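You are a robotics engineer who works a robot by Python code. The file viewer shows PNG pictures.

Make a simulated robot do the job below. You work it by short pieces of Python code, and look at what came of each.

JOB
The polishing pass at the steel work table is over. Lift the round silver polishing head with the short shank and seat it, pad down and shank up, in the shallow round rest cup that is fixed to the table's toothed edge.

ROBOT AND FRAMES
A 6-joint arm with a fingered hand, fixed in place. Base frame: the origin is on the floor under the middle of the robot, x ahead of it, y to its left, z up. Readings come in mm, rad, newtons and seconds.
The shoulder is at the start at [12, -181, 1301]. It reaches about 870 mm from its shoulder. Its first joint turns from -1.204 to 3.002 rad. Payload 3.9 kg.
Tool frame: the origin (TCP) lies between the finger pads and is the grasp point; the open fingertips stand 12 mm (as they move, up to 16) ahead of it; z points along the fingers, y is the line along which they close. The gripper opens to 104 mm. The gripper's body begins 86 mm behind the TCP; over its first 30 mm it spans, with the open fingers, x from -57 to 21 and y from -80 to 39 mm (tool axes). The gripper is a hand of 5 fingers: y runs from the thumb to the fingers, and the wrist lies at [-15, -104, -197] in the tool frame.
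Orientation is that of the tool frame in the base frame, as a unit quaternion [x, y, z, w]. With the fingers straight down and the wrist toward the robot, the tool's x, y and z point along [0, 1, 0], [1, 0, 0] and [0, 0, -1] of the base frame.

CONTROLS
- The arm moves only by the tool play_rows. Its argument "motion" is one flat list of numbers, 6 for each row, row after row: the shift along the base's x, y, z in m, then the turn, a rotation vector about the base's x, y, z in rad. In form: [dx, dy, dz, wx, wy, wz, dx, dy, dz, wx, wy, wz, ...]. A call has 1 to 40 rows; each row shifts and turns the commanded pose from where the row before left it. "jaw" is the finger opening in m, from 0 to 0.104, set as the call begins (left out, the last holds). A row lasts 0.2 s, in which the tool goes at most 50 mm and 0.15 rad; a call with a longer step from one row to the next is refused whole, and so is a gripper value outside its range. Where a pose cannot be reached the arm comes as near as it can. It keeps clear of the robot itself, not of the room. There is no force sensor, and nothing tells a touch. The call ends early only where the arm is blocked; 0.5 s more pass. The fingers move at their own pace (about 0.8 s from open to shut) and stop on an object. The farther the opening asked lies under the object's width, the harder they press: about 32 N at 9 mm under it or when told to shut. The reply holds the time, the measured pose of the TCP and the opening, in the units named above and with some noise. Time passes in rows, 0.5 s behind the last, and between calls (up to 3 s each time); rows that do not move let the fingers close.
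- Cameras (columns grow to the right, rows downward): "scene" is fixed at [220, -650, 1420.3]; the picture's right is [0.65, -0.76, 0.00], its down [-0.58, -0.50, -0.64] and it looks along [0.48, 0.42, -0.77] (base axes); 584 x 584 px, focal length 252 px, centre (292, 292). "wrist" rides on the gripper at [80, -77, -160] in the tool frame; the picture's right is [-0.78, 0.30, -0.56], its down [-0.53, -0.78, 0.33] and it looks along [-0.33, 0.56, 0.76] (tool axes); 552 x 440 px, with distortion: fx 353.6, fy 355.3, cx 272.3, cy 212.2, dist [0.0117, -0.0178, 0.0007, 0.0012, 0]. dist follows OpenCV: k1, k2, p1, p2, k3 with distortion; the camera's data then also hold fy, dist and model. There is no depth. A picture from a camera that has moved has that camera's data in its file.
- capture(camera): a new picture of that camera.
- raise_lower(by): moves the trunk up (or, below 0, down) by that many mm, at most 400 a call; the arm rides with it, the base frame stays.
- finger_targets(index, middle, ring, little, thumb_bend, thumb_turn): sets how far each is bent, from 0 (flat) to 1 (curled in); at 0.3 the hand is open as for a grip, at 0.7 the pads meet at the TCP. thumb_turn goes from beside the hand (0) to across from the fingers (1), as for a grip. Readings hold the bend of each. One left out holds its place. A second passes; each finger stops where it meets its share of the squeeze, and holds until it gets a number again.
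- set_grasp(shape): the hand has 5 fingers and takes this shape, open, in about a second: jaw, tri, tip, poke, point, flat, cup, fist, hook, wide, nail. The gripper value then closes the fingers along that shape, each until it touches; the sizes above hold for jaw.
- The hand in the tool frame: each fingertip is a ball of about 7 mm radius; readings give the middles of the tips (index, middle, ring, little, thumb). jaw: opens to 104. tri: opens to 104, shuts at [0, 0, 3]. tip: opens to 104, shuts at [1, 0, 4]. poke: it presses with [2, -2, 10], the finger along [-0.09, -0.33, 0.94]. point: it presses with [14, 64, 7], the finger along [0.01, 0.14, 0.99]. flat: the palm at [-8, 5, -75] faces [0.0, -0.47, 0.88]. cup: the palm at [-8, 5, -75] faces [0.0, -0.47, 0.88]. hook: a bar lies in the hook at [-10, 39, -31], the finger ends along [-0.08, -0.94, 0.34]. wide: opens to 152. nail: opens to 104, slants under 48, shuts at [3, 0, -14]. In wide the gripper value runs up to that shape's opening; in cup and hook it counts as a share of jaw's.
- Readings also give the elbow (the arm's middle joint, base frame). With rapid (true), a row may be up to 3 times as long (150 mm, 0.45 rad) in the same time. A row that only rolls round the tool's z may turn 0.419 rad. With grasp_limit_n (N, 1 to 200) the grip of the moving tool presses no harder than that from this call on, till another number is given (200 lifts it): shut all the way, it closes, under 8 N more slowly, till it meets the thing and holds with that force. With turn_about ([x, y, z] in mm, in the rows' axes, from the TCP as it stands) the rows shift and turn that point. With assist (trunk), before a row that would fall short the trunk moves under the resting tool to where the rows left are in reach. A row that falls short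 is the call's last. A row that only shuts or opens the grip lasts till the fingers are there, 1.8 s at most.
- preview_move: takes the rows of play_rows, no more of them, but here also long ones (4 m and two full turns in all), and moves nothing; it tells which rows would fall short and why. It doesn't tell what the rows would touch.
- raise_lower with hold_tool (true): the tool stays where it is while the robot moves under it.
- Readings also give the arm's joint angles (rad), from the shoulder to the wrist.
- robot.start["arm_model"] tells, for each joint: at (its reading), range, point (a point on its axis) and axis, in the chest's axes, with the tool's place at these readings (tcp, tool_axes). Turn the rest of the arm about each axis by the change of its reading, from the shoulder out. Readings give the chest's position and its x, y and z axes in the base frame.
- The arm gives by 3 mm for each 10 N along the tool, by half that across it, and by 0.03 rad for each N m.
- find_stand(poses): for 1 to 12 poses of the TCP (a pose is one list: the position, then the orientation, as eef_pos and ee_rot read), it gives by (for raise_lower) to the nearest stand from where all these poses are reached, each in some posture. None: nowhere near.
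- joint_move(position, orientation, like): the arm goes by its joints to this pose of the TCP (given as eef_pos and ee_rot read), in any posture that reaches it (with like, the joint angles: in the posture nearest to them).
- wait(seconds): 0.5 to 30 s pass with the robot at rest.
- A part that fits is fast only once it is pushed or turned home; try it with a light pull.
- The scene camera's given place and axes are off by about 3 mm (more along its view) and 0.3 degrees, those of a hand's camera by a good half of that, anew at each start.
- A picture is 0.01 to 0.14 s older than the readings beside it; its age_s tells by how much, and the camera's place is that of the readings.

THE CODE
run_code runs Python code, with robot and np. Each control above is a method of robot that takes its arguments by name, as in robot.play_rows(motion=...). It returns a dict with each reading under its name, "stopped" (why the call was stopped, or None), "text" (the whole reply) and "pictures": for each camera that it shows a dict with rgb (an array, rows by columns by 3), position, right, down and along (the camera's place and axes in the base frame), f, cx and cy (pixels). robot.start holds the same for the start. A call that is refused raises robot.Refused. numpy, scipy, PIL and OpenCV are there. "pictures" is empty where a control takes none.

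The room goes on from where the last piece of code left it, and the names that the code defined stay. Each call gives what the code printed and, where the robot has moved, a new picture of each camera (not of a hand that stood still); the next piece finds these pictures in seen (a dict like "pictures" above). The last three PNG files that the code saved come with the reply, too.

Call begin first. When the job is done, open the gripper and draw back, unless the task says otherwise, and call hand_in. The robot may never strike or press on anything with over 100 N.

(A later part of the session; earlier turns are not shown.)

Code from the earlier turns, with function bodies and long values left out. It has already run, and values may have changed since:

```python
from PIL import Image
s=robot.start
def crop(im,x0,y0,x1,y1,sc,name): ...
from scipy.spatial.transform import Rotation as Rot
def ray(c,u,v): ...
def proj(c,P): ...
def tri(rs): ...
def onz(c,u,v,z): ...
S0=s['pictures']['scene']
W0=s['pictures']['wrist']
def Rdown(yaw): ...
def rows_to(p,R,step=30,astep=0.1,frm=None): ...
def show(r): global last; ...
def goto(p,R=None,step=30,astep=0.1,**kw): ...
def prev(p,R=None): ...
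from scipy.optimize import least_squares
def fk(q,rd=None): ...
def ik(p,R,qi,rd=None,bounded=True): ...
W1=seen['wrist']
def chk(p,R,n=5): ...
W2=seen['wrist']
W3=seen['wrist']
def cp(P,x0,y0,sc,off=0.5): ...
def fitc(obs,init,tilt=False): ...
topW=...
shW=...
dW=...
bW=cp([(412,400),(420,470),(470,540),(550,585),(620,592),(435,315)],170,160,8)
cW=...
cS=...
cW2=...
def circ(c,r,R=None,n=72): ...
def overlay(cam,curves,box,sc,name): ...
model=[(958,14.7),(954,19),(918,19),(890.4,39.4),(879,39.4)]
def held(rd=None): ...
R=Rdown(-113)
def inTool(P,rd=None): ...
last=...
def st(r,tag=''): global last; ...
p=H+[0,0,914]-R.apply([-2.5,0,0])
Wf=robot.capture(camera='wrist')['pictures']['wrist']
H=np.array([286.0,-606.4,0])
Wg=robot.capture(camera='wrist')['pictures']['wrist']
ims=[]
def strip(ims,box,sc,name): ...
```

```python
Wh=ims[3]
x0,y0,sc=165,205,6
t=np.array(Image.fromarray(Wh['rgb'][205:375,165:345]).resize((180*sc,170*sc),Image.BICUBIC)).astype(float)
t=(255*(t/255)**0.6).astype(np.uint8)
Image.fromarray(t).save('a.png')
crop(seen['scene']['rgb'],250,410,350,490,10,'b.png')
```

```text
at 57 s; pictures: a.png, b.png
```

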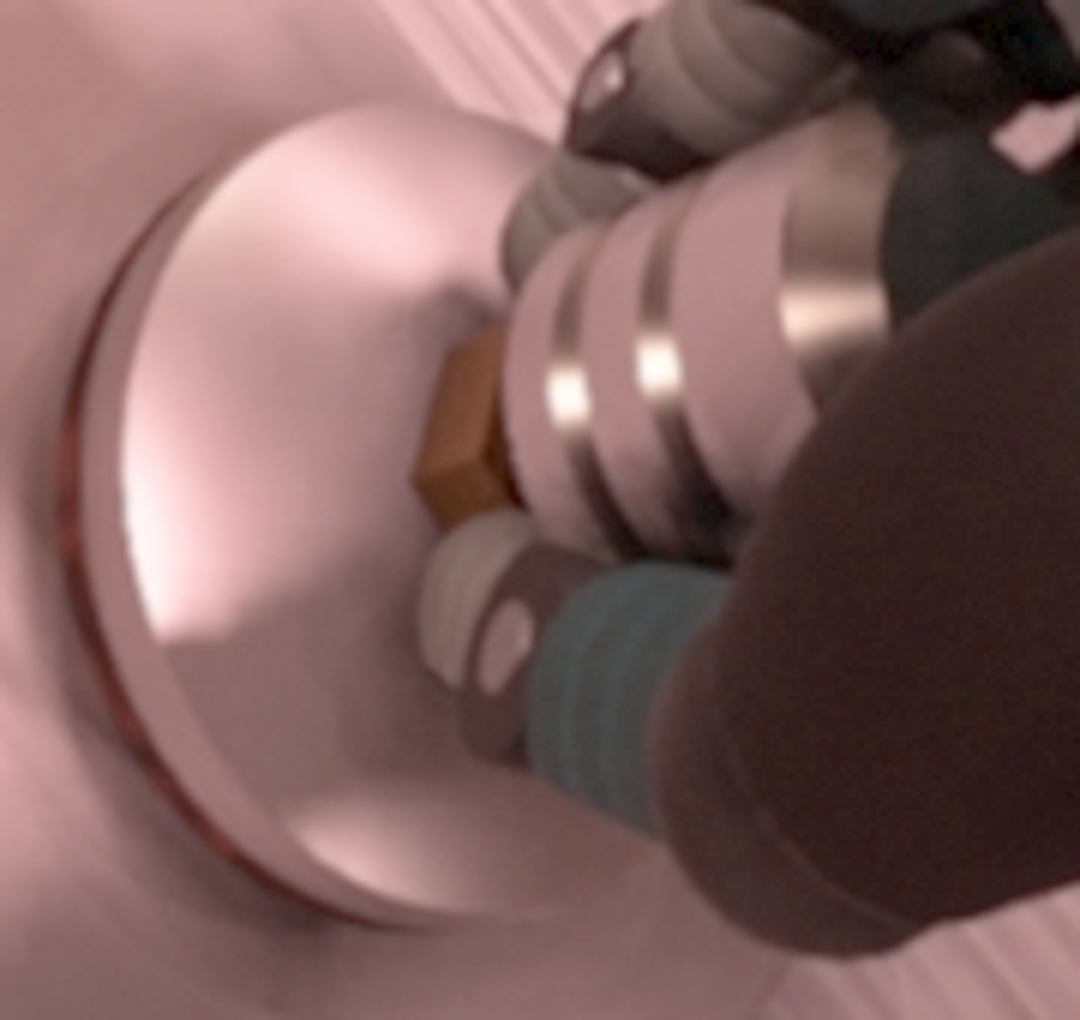

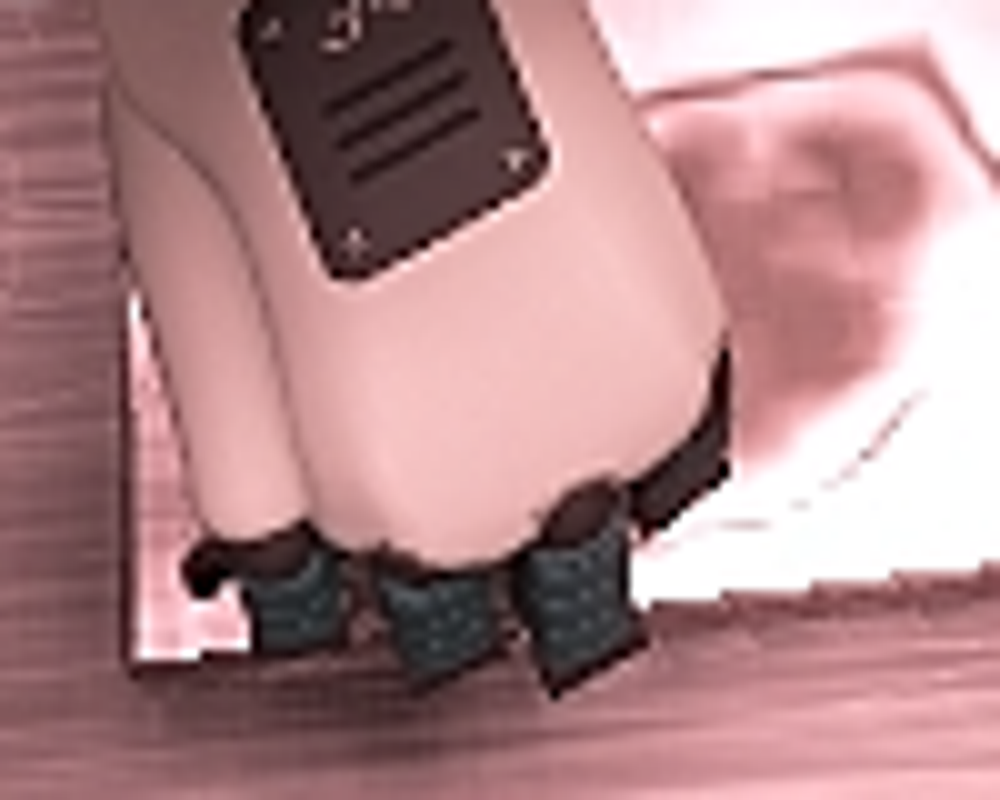

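```python
def fithead(cam,sets,init):
    def f(x):
        n=np.array([x[3],x[4],1.]);n/=np.linalg.norm(n);out=[]
        for h,rr,P in sets:
            c=x[:3]+n*h
            for u,v in P:
                p,d=ray(cam,u,v);X=p+d*((c-p)@n)/(d@n);out.append(np.linalg.norm(X-c)-rr)
        return np.array(out)
    r=least_squares(f,np.array(list(init)+[0,0],float));n=np.array([r.x[3],r.x[4],1.]);n/=np.linalg.norm(n)
    return r.x[:3],n,np.sqrt((r.fun**2).mean())
c6=lambda P:cp(P,165,205,6)
sets=[(12.4,39.4,c6([(123,470),(135,340),(185,225),(270,140),(380,103),(480,115),(560,150),(160,640),(230,770),(300,845),(400,900),(500,917),(620,885)])),
      (76,18.9,c6([(782,270),(790,185),(830,125),(795,350),(820,410)])),
      (80,14.5,c6([(882,250),(895,175),(888,320)])),
      (41,18.9,c6([(502,380),(515,295),(555,245),(515,470),(550,530)]))]
b,n,e=fithead(Wh,sets,[286,-606,890]);print(b,n,e,np.degrees(np.arccos(n[2])))
Rt=Rot.from_quat(last['ee_rot']);bt=inTool(b);nt=Rt.inv().apply(n);print(bt,nt)
def headcurves(b,n):
    Rn=Rot.align_vectors([n],[[0,0,1]])[0]
    return [circ(b+n*(z-878),r,Rn) for z,r in model]
overlay(Wh,headcurves(b,n),(165,205,345,375),6,'a.png')
# check the same fit on the upright head
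print(fithead(W3,[(12.4,39.4,dW),(76,18.9,shW),(80,14.5,topW),(41,18.9,bW)],[319,-620,878]))
```

```text
[ 289.07 -607.53  888.3 ] [-0.11 -0.04  0.99] 0.5178695190543786 6.566118905524633
[ 2.32 -0.09 35.7 ] [-0.09  0.08 -0.99]
(array([ 318.88, -620.53,  878.33]), array([-0.,  0.,  1.]), np.float64(0.461757285896189))
at 57 s; pictures: a.png
```

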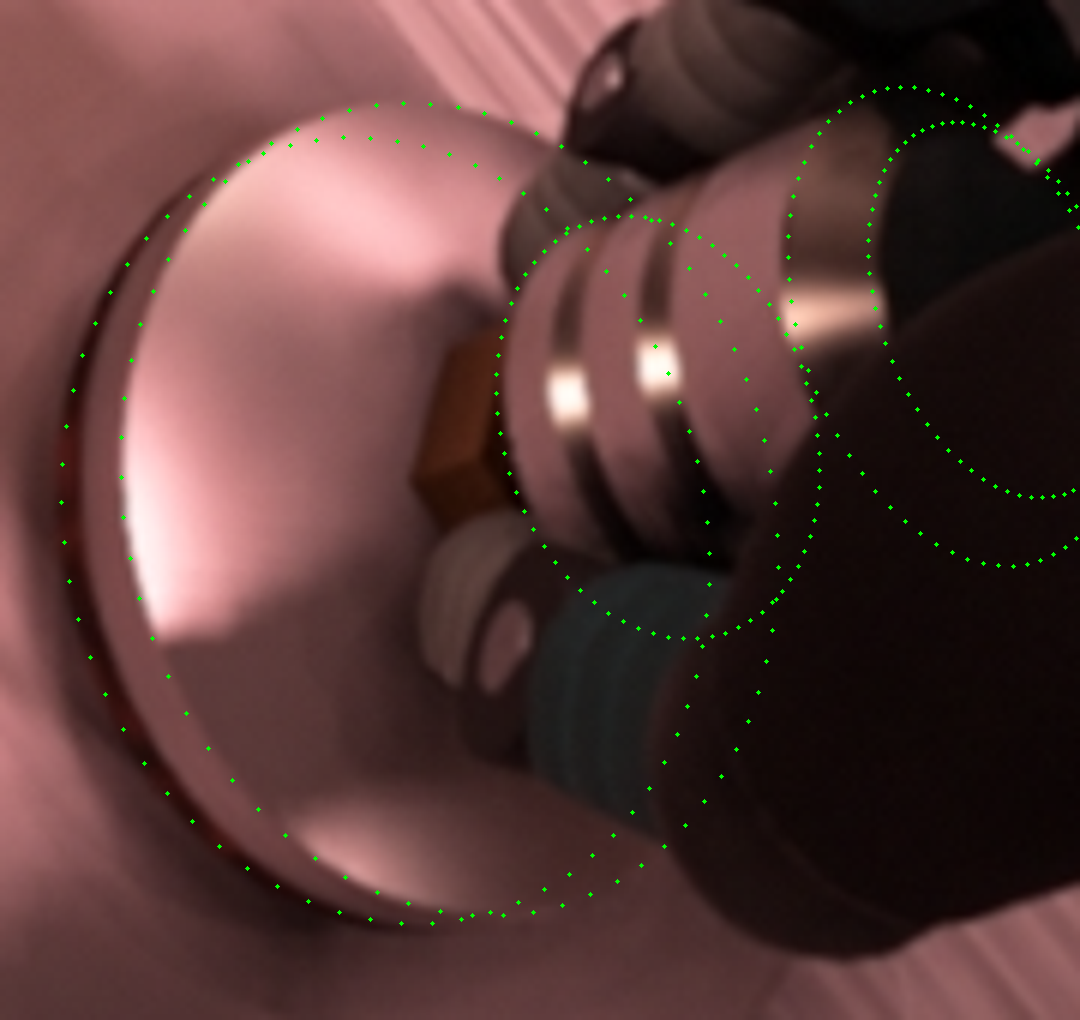

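```python
CUP=np.array([560.5,-506.5,0])
def Rlevel(yaw,nt):
    R=Rdown(yaw);n=R.apply(nt);ax=np.cross(n,[0,0,1]);return Rot.from_rotvec(ax/np.linalg.norm(ax)*np.arccos(n[2]))*R
qC=np.array([0.52,0.72,0,1.09,-2.78,1.11,-2.71])
for dz in (0,-45,-100):
  rd=dict(last);rd['chest position']=list(np.array(last['chest position'])+[0,0,dz])
  for yaw in (-25,-30,-35,-40,-45,-50):
    R=Rlevel(yaw,nt);out=[]
    for z in (845,910,970):
        q,e=ik(CUP+[0,0,z]-R.apply(bt),R,qC,rd,bounded=False);out.append(q[[3,4,5,6]])
    print(dz,yaw,*out)
```

```text
0 -25 [ 0.94 -2.72  0.8  -3.04] [ 1.12 -2.69  0.99 -2.98] [ 1.24 -2.66  1.13 -2.96]
0 -30 [ 0.96 -2.83  0.85 -2.9 ] [ 1.14 -2.78  1.03 -2.87] [ 1.25 -2.74  1.18 -2.86]
0 -35 [ 0.98 -2.92  0.9  -2.78] [ 1.16 -2.87  1.08 -2.76] [ 1.27 -2.83  1.23 -2.77]
0 -40 [ 0.99 -3.01  0.95 -2.67] [ 1.17 -2.95  1.13 -2.67] [ 1.27 -2.91  1.28 -2.68]
0 -45 [ 0.98 -3.09  1.   -2.57] [ 1.16 -3.03  1.18 -2.58] [ 1.27 -2.98  1.33 -2.61]
0 -50 [ 0.97 -3.17  1.05 -2.47] [ 1.16 -3.1   1.23 -2.5 ] [ 1.27 -3.06  1.38 -2.54]
-45 -25 [ 1.07 -2.7   0.93 -3.  ] [ 1.21 -2.67  1.1  -2.96] [ 1.29 -2.64  1.24 -2.96]
-45 -30 [ 1.1  -2.8   0.98 -2.88] [ 1.23 -2.75  1.14 -2.86] [ 1.31 -2.72  1.28 -2.86]
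-45 -35 [ 1.11 -2.89  1.03 -2.77] [ 1.24 -2.84  1.19 -2.77] [ 1.32 -2.8   1.33 -2.78]
-45 -40 [ 1.12 -2.97  1.08 -2.67] [ 1.25 -2.92  1.24 -2.68] [ 1.33 -2.88  1.38 -2.7 ]
-45 -45 [ 1.12 -3.05  1.13 -2.58] [ 1.25 -2.99  1.29 -2.6 ] [ 1.33 -2.96  1.43 -2.63]
-45 -50 [ 1.11 -3.12  1.18 -2.49] [ 1.24 -3.07  1.34 -2.53] [ 1.32 -3.04  1.48 -2.57]
-100 -25 [ 1.19 -2.67  1.07 -2.97] [ 1.29 -2.64  1.23 -2.96] [ 1.33 -2.62  1.36 -2.97]
-100 -30 [ 1.21 -2.76  1.12 -2.86] [ 1.3  -2.72  1.27 -2.86] [ 1.35 -2.7   1.4  -2.89]
-100 -35 [ 1.23 -2.84  1.17 -2.76] [ 1.32 -2.8   1.32 -2.78] [ 1.36 -2.78  1.45 -2.81]
-100 -40 [ 1.23 -2.92  1.22 -2.68] [ 1.32 -2.88  1.37 -2.7 ] [ 1.37 -2.86  1.5  -2.74]
-100 -45 [ 1.23 -3.    1.27 -2.6 ] [ 1.32 -2.96  1.42 -2.63] [ 1.37 -2.95  1.55 -2.67]
-100 -50 [ 1.23 -3.08  1.32 -2.52] [ 1.32 -3.04  1.47 -2.56] [ 1.37 -3.02  1.59 -2.62]
at 57 s; pictures: none, as the robot has not moved
```

```python
print('tooth',tri([ray(S0,295+585/11,295+600/11),ray(W1,60+985/7-.5,160+635/7-.5)]))
print('tooth',tri([ray(S0,295+315/11,295+620/11),ray(W1,60+725/7-.5,160+980/7-.5)]))
Rc=Rlevel(-29,nt)
pc=CUP+[0,0,905]-Rc.apply(bt);print(pc)
chk(pc,Rc,10)
```

```text
tooth (array([ 523.8 , -568.52,  858.91]), [0.9411033672873312, 0.9411033672875164])
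tooth (array([ 481.02, -525.38,  857.88]), [1.4418126705512575, 1.4418126705512027])
[ 558.57 -504.57  940.68]
0.1 [-0.07  1.14  0.    1.48 -2.64  1.59 -1.38] 0.0 elbow [  30. -485. 1203.] wrist [ 327. -489. 1122.]
0.2 [-0.01  1.09  0.    1.49 -2.72  1.57 -1.52] 0.0 elbow [  38. -477. 1187.] wrist [ 339. -476. 1122.]
0.3 [ 0.05  1.03  0.    1.5  -2.79  1.52 -1.66] 0.0 elbow [  47. -468. 1174.] wrist [ 352. -465. 1123.]
0.4 [ 0.1   0.98  0.    1.49 -2.84  1.47 -1.81] 0.0 elbow [  57. -459. 1162.] wrist [ 364. -457. 1123.]
0.5 [ 0.15  0.94  0.    1.47 -2.86  1.4  -1.97] 1.6 elbow [  67. -451. 1153.] wrist [ 375. -451. 1125.]
0.6 [ 0.2   0.9   0.    1.44 -2.86  1.32 -2.13] 3.9 elbow [  79. -444. 1146.] wrist [ 387. -448. 1127.]
0.7 [ 0.26  0.85  0.    1.39 -2.86  1.24 -2.3 ] 3.4 elbow [  93. -433. 1139.] wrist [ 402. -446. 1127.]
0.8 [ 0.33  0.8   0.    1.32 -2.86  1.17 -2.48] 0.0 elbow [ 111. -421. 1132.] wrist [ 419. -442. 1127.]
0.9 [ 0.39  0.76  0.    1.24 -2.82  1.09 -2.68] 0.0 elbow [ 129. -411. 1130.] wrist [ 436. -443. 1128.]
1.0 [ 0.47  0.71  0.    1.13 -2.77  1.01 -2.89] 0.0 elbow [ 150. -400. 1132.] wrist [ 455. -445. 1130.]
at 57 s; pictures: none, as the robot has not moved
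```

```python
def chk2(wps,n=5):
    p0=np.array(last['eef_pos']);R0=Rot.from_quat(last['ee_rot']);q=np.array(last['joint angles'])
    for p,R in wps:
        w=(R*R0.inv()).as_rotvec()
        for t in np.linspace(0,1,n+1)[1:]:
            q,e=ik(p0+(np.array(p)-p0)*t,Rot.from_rotvec(w*t)*R0,q);print(round(t,2),q,round(e,1))
        p0=np.array(p);R0=R
w1=(np.array([287,-606,945.]),Rdown(-113));w2=(np.array([440,-575,945.]),Rlevel(-50,nt));w3=(np.array([558.5,-504.5,940.]),Rlevel(-29,nt))
chk2([w1,w2,w3],4)
```

```text
0.25 [-0.14  1.22  0.    1.46 -2.52  1.6  -1.23] 0.0
0.5 [-0.15  1.24  0.    1.47 -2.5   1.6  -1.22] 0.0
0.75 [-0.15  1.26  0.    1.47 -2.48  1.61 -1.22] 0.0
1.0 [-0.16  1.27  0.    1.48 -2.47  1.61 -1.21] 0.0
0.25 [-0.08  1.2   0.    1.51 -2.61  1.55 -1.46] 0.0
0.5 [-0.02  1.14  0.    1.52 -2.7   1.44 -1.72] 0.0
0.75 [ 0.05  1.08  0.    1.48 -2.73  1.3  -2.  ] 0.0
1.0 [ 0.12  1.02  0.    1.41 -2.7   1.14 -2.32] 0.0
0.25 [ 0.21  0.94  0.    1.36 -2.74  1.12 -2.46] 0.0
0.5 [ 0.3   0.86  0.    1.3  -2.76  1.09 -2.6 ] 0.0
0.75 [ 0.39  0.78  0.    1.22 -2.77  1.05 -2.75] 0.0
1.0 [ 0.47  0.71  0.    1.13 -2.77  1.01 -2.89] 0.0
at 57 s; pictures: none, as the robot has not moved
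```

```python
rows=rows_to(*w1,step=8)+rows_to(*w2,step=15,astep=0.07,frm=w1)
print(len(rows)/6)
r=robot.play_rows(motion=rows);show(r);st(r)
Wi=robot.capture(camera='wrist')['pictures']['wrist']
def heldc(bt,nt,rd=None):
    rd=rd or last;Rt=Rot.from_quat(rd['ee_rot']);return headcurves(rd['eef_pos']+Rt.apply(bt),Rt.apply(nt))
overlay(Wi,heldc(bt,nt),(165,205,345,375),6,'a.png')
```

```text
19.0
{'stopped': None, 'clock': 61.6, 'eef_pos': [443.0, -576.2, 945.1], 'ee_rot': [0.939, 0.34, -0.026, 0.049], 'grip_width': 18.8, 'joint angles': [0.122, 1.025, 0.0, 1.408, -2.702, 1.138, -2.314], 'elbow': [59.5, -464.7, 1177.3], 'bend': [0.63, 0.63, 0.66, 0.66, 0.63, 1.0]}
 None [443.0, -576.2, 945.1] 18.8 [[4.9, 16.9, 3.5], [-11.3, 17.1, 2.4], [-26.6, 12.2, 0.8], [-43.1, 14.1, -12.1], [-0.2, -17.3, 2.4]] [0.63, 0.63, 0.66, 0.66, 0.63, 1.0]
at 62 s; pictures: scene, wrist, a.png
```

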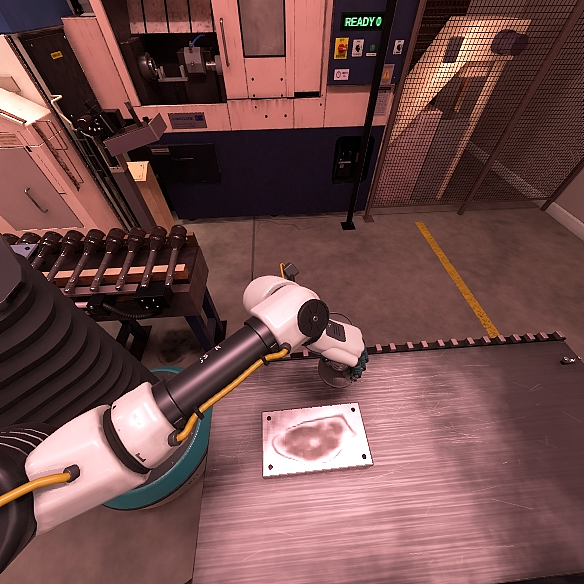

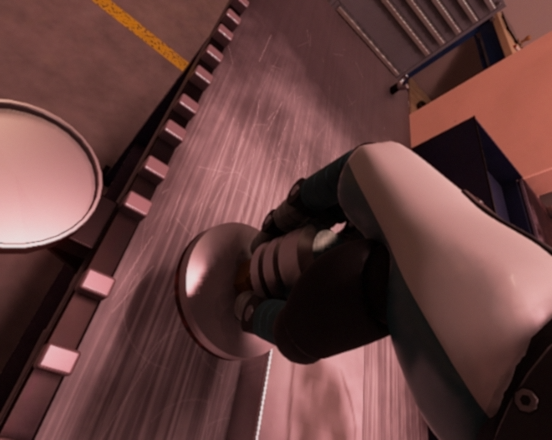

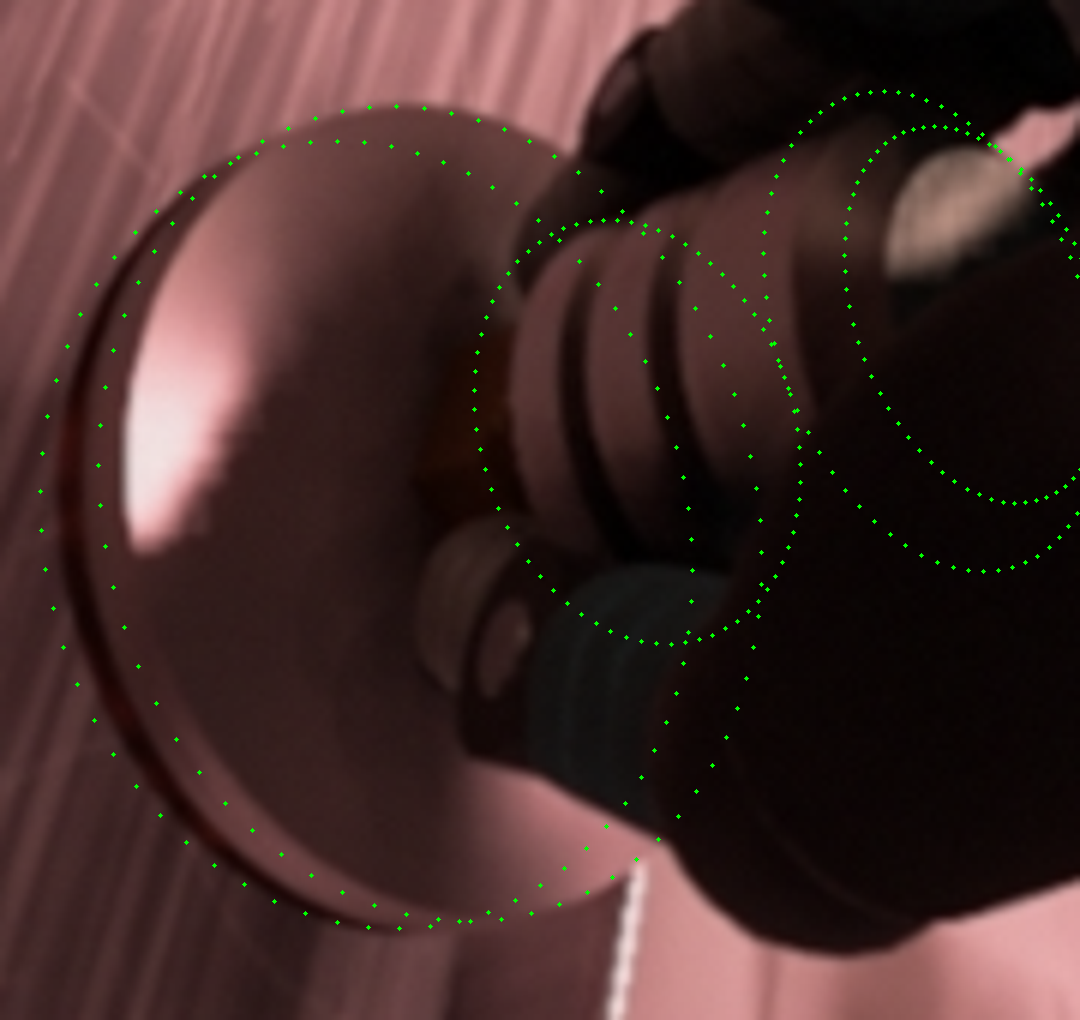

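```python
cupc=lambda c:[circ([c[0],c[1],852.3],49.1)]
overlay(Wi,cupc(CUP),(0,85,140,265),5,'c.png')
Rc=Rlevel(-29,nt)
pc=CUP+[0,0,892]-Rc.apply(bt)
r=goto(pc,Rc,step=14,astep=0.05)
st(robot.wait(seconds=0.5))
cc=robot.capture(camera='wrist');last=cc if 'eef_pos' in cc else last
Wj=cc['pictures']['wrist'];print(cc['eef_pos'])
Sj=robot.capture(camera='scene')['pictures']['scene']
overlay(Wj,heldc(bt,nt)+cupc(CUP),(120,200,340,400),5,'a.png')
overlay(Sj,heldc(bt,nt)+cupc(CUP),(295,280,385,360),10,'b.png')
```

```text
{'stopped': None, 'clock': 64.9, 'eef_pos': [557.5, -505.1, 926.5], 'ee_rot': [0.859, 0.508, -0.02, 0.054], 'grip_width': 18.8, 'joint angles': [0.457, 0.702, 0.0, 1.126, -2.78, 0.99, -2.887], 'elbow': [148.6, -393.4, 1128.9], 'bend': [0.63, 0.63, 0.66, 0.66, 0.63, 1.0]}
 None [558.2, -504.4, 926.7] 18.8 [[4.9, 16.9, 3.5], [-11.3, 17.1, 2.4], [-26.6, 12.2, 0.8], [-43.1, 14.1, -12.1], [-0.2, -17.3, 2.4]] [0.63, 0.63, 0.66, 0.66, 0.63, 1.0]
Traceback (most recent call last):
  File "code38", line 9, in <module>
    Wj=cc['pictures']['wrist'];print(cc['eef_pos'])
                                     ~~^^^^^^^^^^^
KeyError: 'eef_pos'
at 65 s; pictures: scene, wrist, c.png
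```

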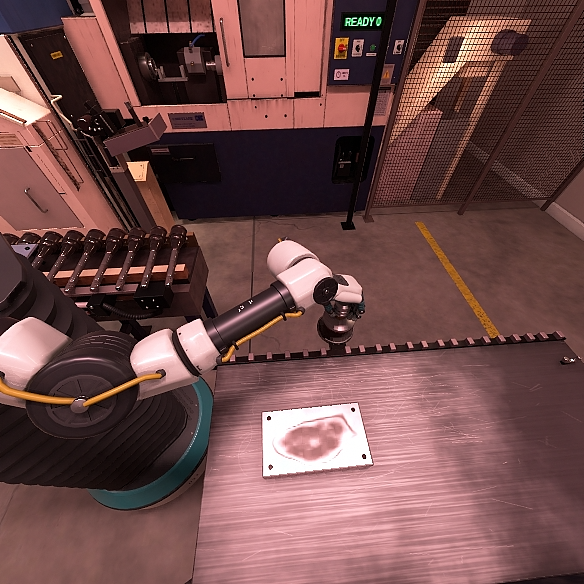

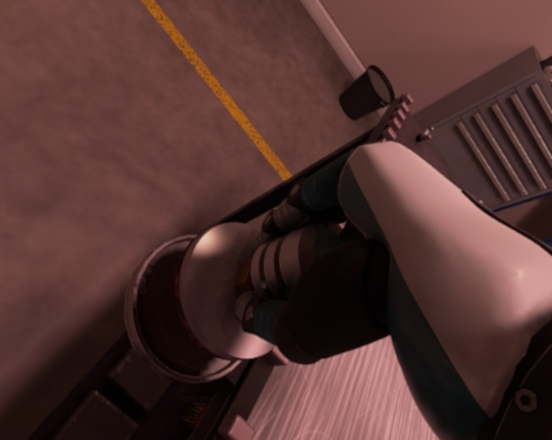

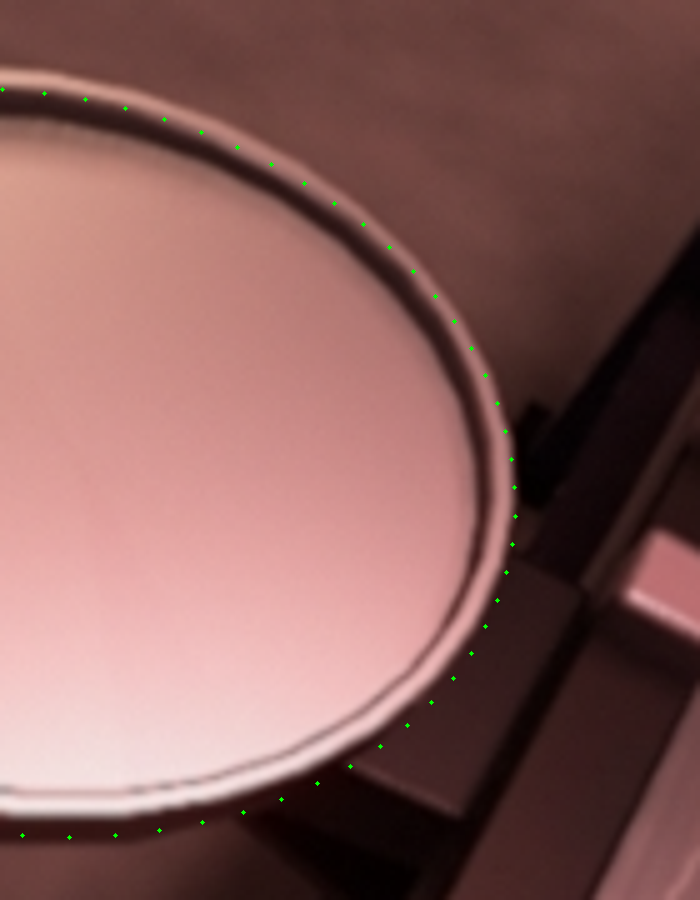

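```python
Wj=seen['wrist'];Sj=seen['scene']
def gam(c,g=0.6):
    d=dict(c);d['rgb']=(255*(c['rgb']/255.)**g).astype(np.uint8);return d
overlay(gam(Wj),heldc(bt,nt)[3:]+cupc(CUP),(110,205,300,395),6,'a.png')
overlay(gam(Sj),heldc(bt,nt)[3:]+cupc(CUP),(295,280,385,360),10,'b.png')
```

```text
at 65 s; pictures: a.png, b.png
```

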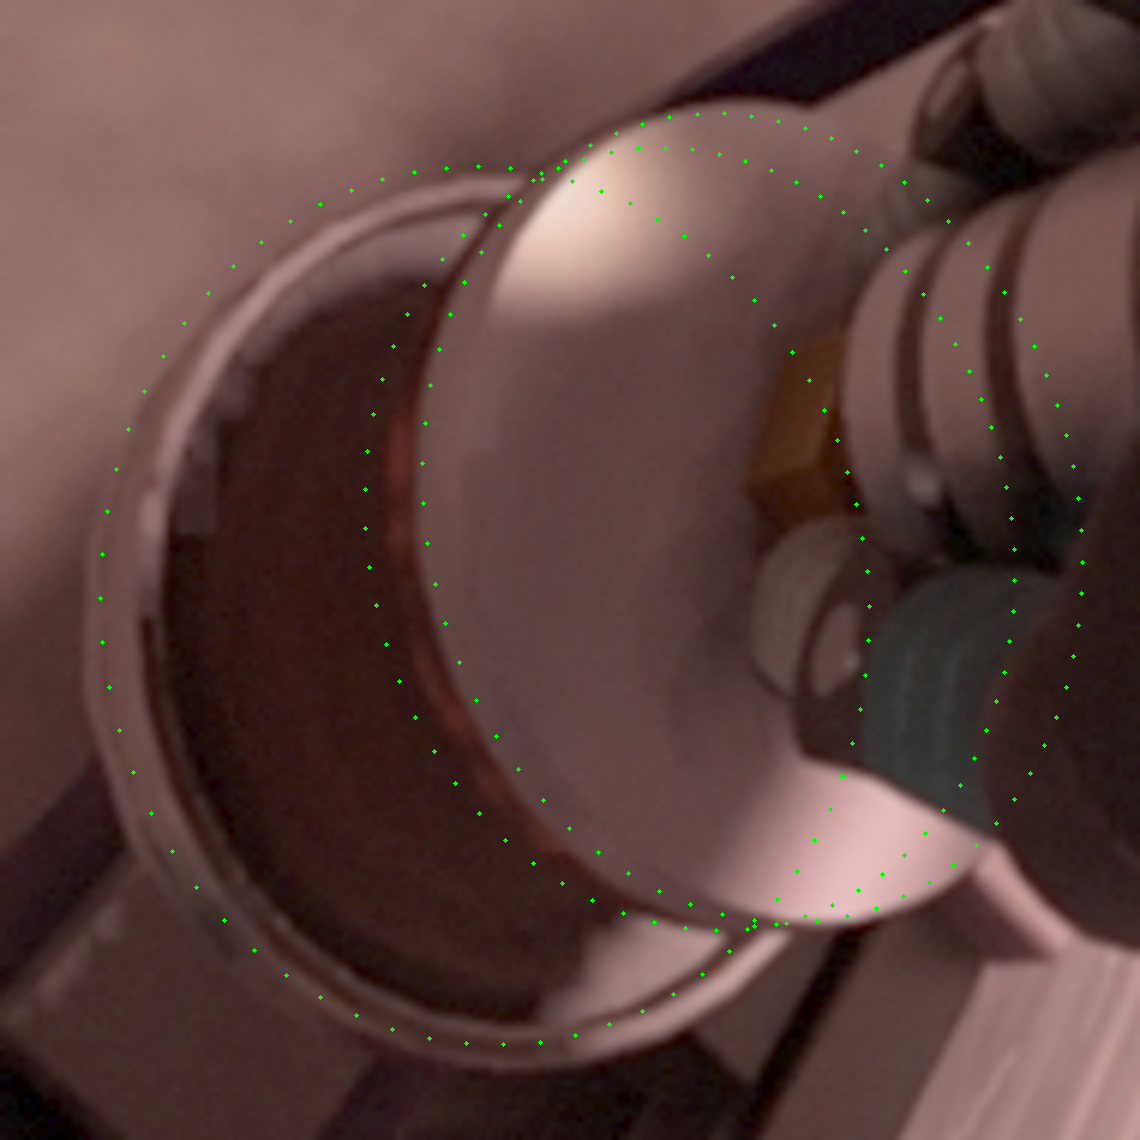

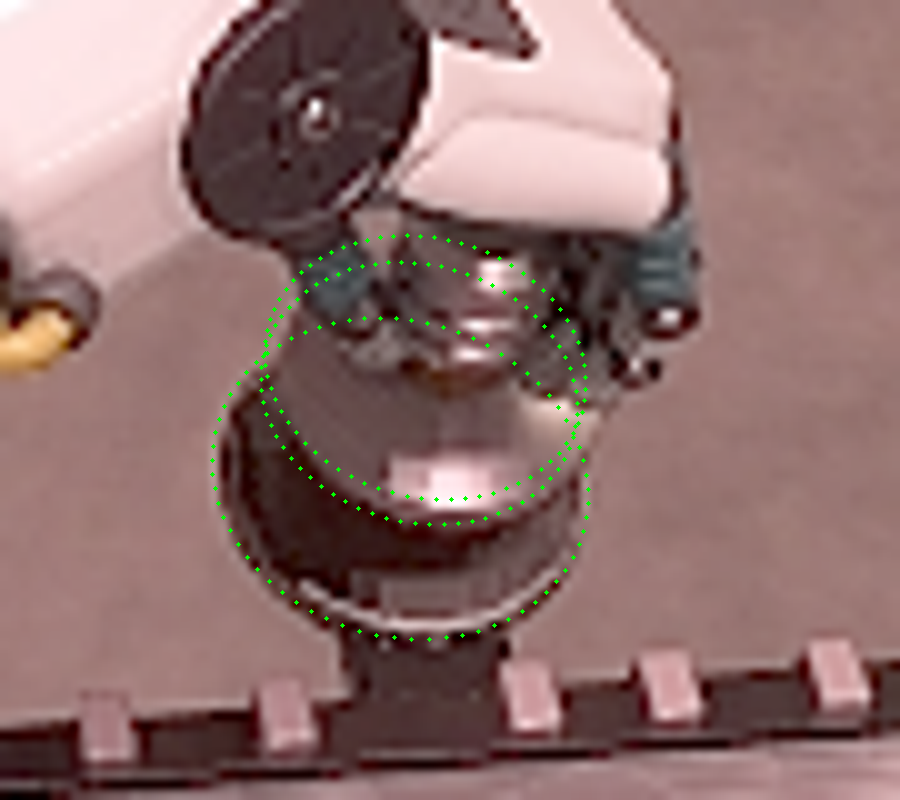

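```python
def raw(cam,box,sc,name,g=0.6):
    x0,y0,x1,y1=box
    Image.fromarray(gam(cam,g)['rgb'][y0:y1,x0:x1]).resize(((x1-x0)*sc,(y1-y0)*sc),Image.BICUBIC).save(name)
raw(Wj,(110,205,345,395),5,'a.png',0.5)
raw(Sj,(305,295,370,355),15,'b.png',0.6)
def camrel(cam,rd):
    Rt=Rot.from_quat(rd['ee_rot']);return Rt.inv().apply(cam['position']-np.array(rd['eef_pos'])),Rt.inv().apply(cam['along'])
print(camrel(Wj,last),camrel(W0,s))
print(Wh['position'],Wh['along'],Wj['position'])
```

```text
(array([  80.33,  -76.91, -162.09]), array([-0.33,  0.56,  0.76])) (array([  81.38,  -77.77, -160.87]), array([-0.34,  0.55,  0.76]))
[ 392.5 -567.6 1083.5] [-0.52 -0.38 -0.76] [ 526.9 -379.1 1074.9]
at 65 s; pictures: a.png, b.png
```

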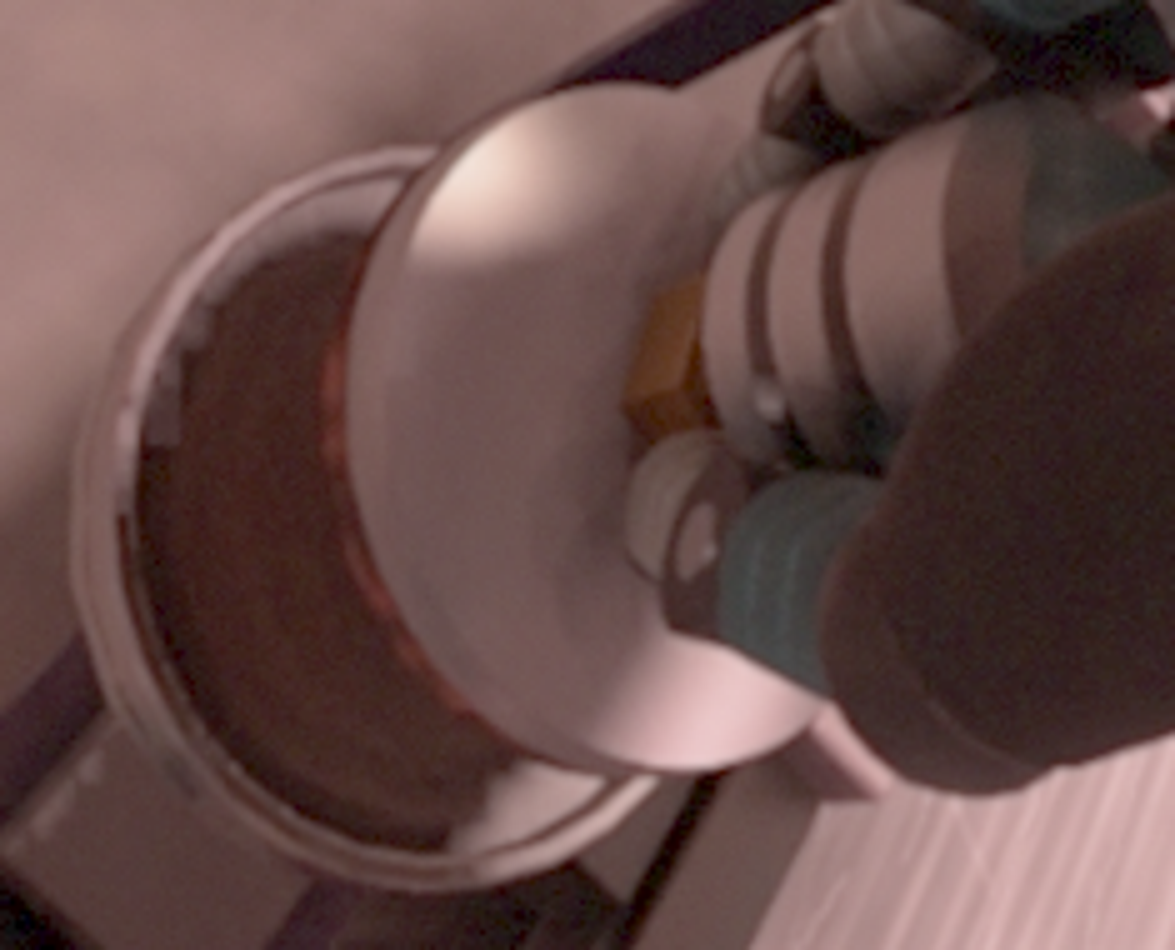

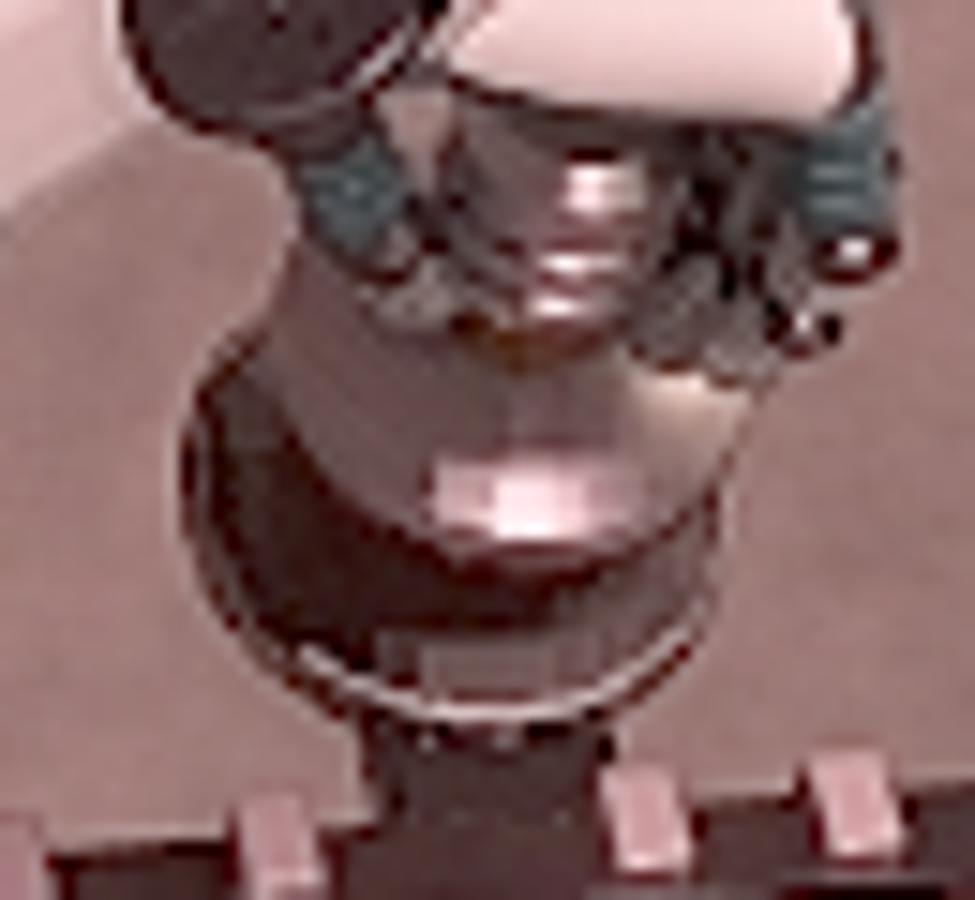

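```python
c5=lambda P:cp(P,110,205,5)
cWj=c5([(410,147),(330,160),(250,205),(185,275),(135,360),(115,430),(113,520),(130,620),(175,720),(240,805),(430,888),(560,863),(655,788)])
cSj=cp([(180,470),(200,380),(250,320),(215,600),(320,685),(480,725),(620,700),(700,630)],305,295,15,0)
print('cup j+S0',fitc([(Wj,cWj),(S0,cS)],[560,-505,850,49]))
print('cup all',fitc([(Wj,cWj),(S0,cS),(W1,cW),(W2,cW2)],[560,-505,850,49]))
cWi=cp([(0,68),(120,85),(260,145),(380,235),(470,345),(515,490),(490,610),(420,705),(300,778),(160,812),(20,818)],0,85,5)
print('cup i+j',fitc([(Wj,cWj),(Wi,cWi)],[560,-505,850,49]))
print('cup wrist all',fitc([(Wj,cWj),(Wi,cWi),(W1,cW),(W2,cW2)],[560,-505,850,49]))
for z in (846,850,854,858):
  for cam,P in ((Wj,cWj),(S0,cS),(Wi,cWi)):
    Q=np.array([onz(cam,u,v,z)[:2] for u,v in P]);print(z,least_squares(lambda x:np.linalg.norm(Q-x[:2],axis=1)-x[2],[560,-505,49]).x,end=' ')
  print()
setsj=[(12.4,39.4,c5([(410,255),(440,180),(520,110),(610,83),(680,92),(590,750),(680,772),(760,755),(815,710),(385,400)])),
      (76,18.9,c5([(943,225),(950,160),(980,108),(955,310)])),
      (80,14.5,c5([(1022,215),(1030,150)])),
      (41,18.9,c5([(702,320),(715,245),(750,200),(712,390),(740,445)]))]
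b,n,e=fithead(Wj,setsj,[560,-506,890]);print(b,n,e)
hS=cp([(272,310),(300,240),(290,400),(350,475),(440,525),(530,545),(630,530),(710,470),(755,400)],305,295,15,0)
for z in (898,902,906):
    Q=np.array([onz(Sj,u,v,z)[:2] for u,v in hS]);print(z,least_squares(lambda x:np.linalg.norm(Q-x[:2],axis=1)-x[2],[560,-505,39]).x)
print(fitc([(Wj,setsj[0][2]),(Sj,hS)],[560,-505,900,39]))
```

```text
cup j+S0 (array([ 558.41, -507.96,  856.7 ,   48.61]), np.float64(0.5937675139587342))
cup all (array([ 559.1 , -506.71,  855.84,   48.57]), np.float64(1.0823836311007973))
cup i+j (array([ 557.1 , -503.04,  865.39,   47.05]), np.float64(0.42793135868801635))
cup wrist all (array([ 556.93, -503.24,  864.93,   47.31]), np.float64(0.583383626501353))
846 [ 559.94 -514.64   51.52] 846 [ 564.96 -505.48   49.18] 846 [ 565.51 -507.86   50.92] 
850 [ 559.36 -512.27   50.62] 850 [ 562.56 -506.49   48.84] 850 [ 563.76 -506.9    50.09] 
854 [ 558.78 -509.9    49.72] 854 [ 560.16 -507.49   48.49] 854 [ 562.02 -505.95   49.26] 
858 [ 558.2  -507.53   48.82] 858 [ 557.76 -508.5    48.15] 858 [ 560.27 -504.99   48.44] 
[ 560.23 -507.47  894.8 ] [-0.01 -0.    1.  ] 0.48105951061163066
898 [ 563.1  -510.1    39.51]
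902 [ 560.47 -511.17   39.21]
906 [ 557.85 -512.24   38.9 ]
(array([ 560.99, -510.94,  902.73,   40.07]), np.float64(0.7008035092414868))
at 65 s; pictures: none, as the robot has not moved
```

```python
st(robot.play_rows(motion=[-0.0004,0.0004,-0.005,0,0,0]*4))
st(robot.wait(seconds=0.5));print(last['joint angles'])
Wk=robot.capture(camera='wrist')['pictures']['wrist'];Sk=robot.capture(camera='scene')['pictures']['scene']
raw(Wk,(110,205,345,395),5,'a.png',0.5)
raw(Sk,(305,295,370,355),15,'b.png',0.6)
```

```text
None [556.3, -502.2, 907.2] 18.8 [[4.9, 16.9, 3.5], [-11.3, 17.1, 2.4], [-26.6, 12.2, 0.8], [-43.1, 14.1, -12.1], [-0.2, -17.3, 2.4]] [0.63, 0.63, 0.66, 0.66, 0.63, 1.0]
 None [556.4, -502.2, 907.3] 18.8 [[4.9, 16.9, 3.5], [-11.3, 17.1, 2.4], [-26.6, 12.2, 0.8], [-43.1, 14.1, -12.1], [-0.2, -17.3, 2.4]] [0.63, 0.63, 0.66, 0.66, 0.63, 1.0]
[0.449, 0.682, 0.0, 1.084, -2.793, 0.939, -2.892]
at 67 s; pictures: scene, wrist, a.png, b.png
```

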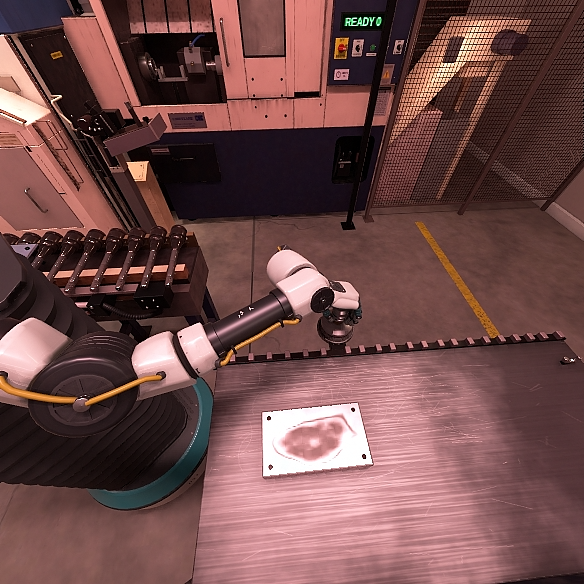

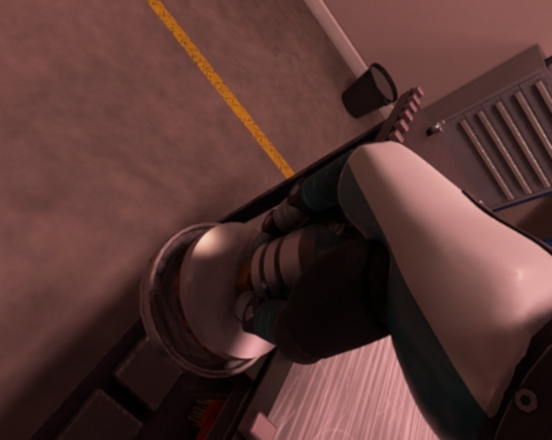

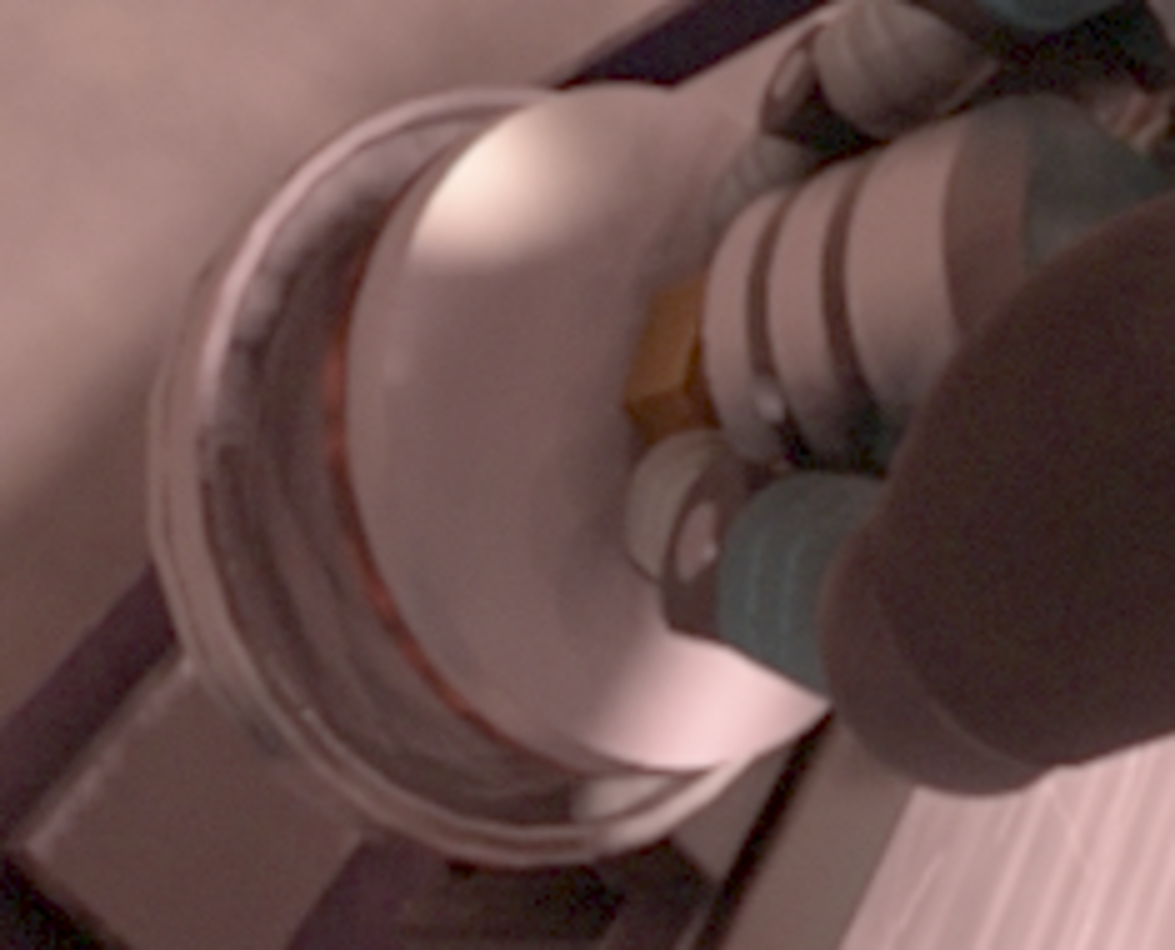

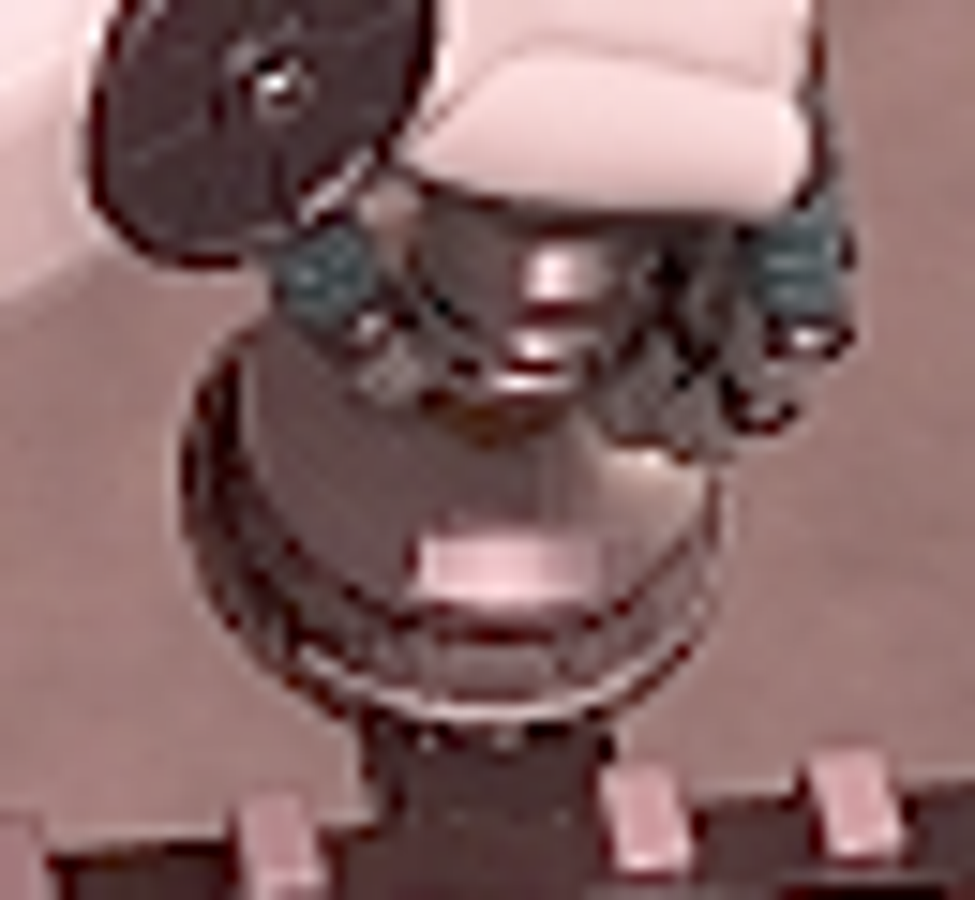

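```python
cWk=c5([(520,88),(440,92),(350,130),(275,195),(222,290),(198,390),(200,500),(230,620),(290,730),(380,825),(520,866),(640,845),(730,785)])
cupk=fitc([(Wk,cWk),(S0,cS)],[560,-505,850,49]);print('cup',cupk)
hSk=cp([(243,400),(265,325),(255,470),(320,555),(410,600),(500,615),(600,595),(680,540),(718,470)],305,295,15,0)
hk=fitc([(Wk,setsj[0][2]),(Sk,hSk)],[560,-505,885,39]);print('disc',hk)
b,n,e=fithead(Wk,setsj,[560,-506,875]);print(b,n,e)
Rt=Rot.from_quat(last['ee_rot']);print(last['eef_pos']+Rt.apply(bt))
overlay(gam(Wk),headcurves(b,n)[3:]+[circ(cupk[0][:3],cupk[0][3]),circ([b[0],b[1],cupk[0][2]],39.4)],(110,205,345,395),5,'a.png')
```

```text
cup (array([ 558.  , -507.86,  857.02,   48.75]), np.float64(0.7573409540899813))
disc (array([ 558.33, -509.41,  882.26,   40.32]), np.float64(0.7121470977218234))
[ 557.49 -505.39  875.11] [-0.01 -0.    1.  ] 0.48115925531772014
[ 558.18 -504.17  871.62]
at 67 s; pictures: a.png
```

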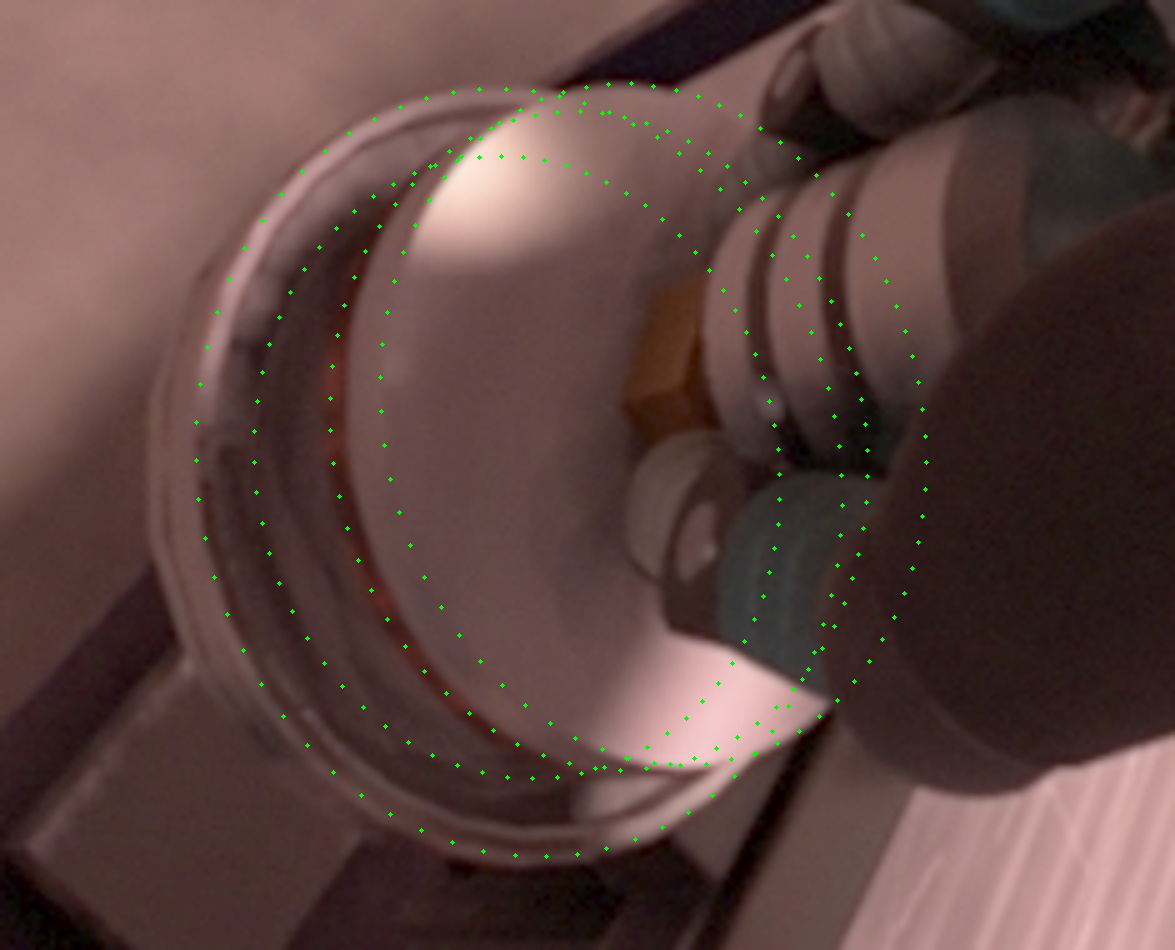

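```python
st(robot.play_rows(motion=[0,-0.0001,-0.0035,0,0,0]*4))
st(robot.wait(seconds=0.5));print(last['joint angles'])
Wl=robot.capture(camera='wrist')['pictures']['wrist'];Sl=robot.capture(camera='scene')['pictures']['scene']
raw(Wl,(130,195,365,385),5,'a.png',0.5)
raw(Sl,(305,295,370,355),15,'b.png',0.6)
```

```text
None [556.3, -502.4, 892.9] 18.9 [[4.9, 16.9, 3.5], [-11.3, 17.1, 2.4], [-26.6, 12.2, 0.8], [-43.1, 14.1, -12.1], [-0.4, -17.4, 3.0]] [0.63, 0.63, 0.66, 0.66, 0.63, 1.0]
 None [556.5, -502.3, 893.0] 18.9 [[4.9, 16.9, 3.5], [-11.3, 17.1, 2.4], [-26.6, 12.2, 0.8], [-43.1, 14.1, -12.1], [-0.4, -17.4, 3.0]] [0.63, 0.63, 0.66, 0.66, 0.63, 1.0]
[0.452, 0.665, 0.0, 1.037, -2.801, 0.897, -2.902]
at 69 s; pictures: scene, wrist, a.png, b.png
```

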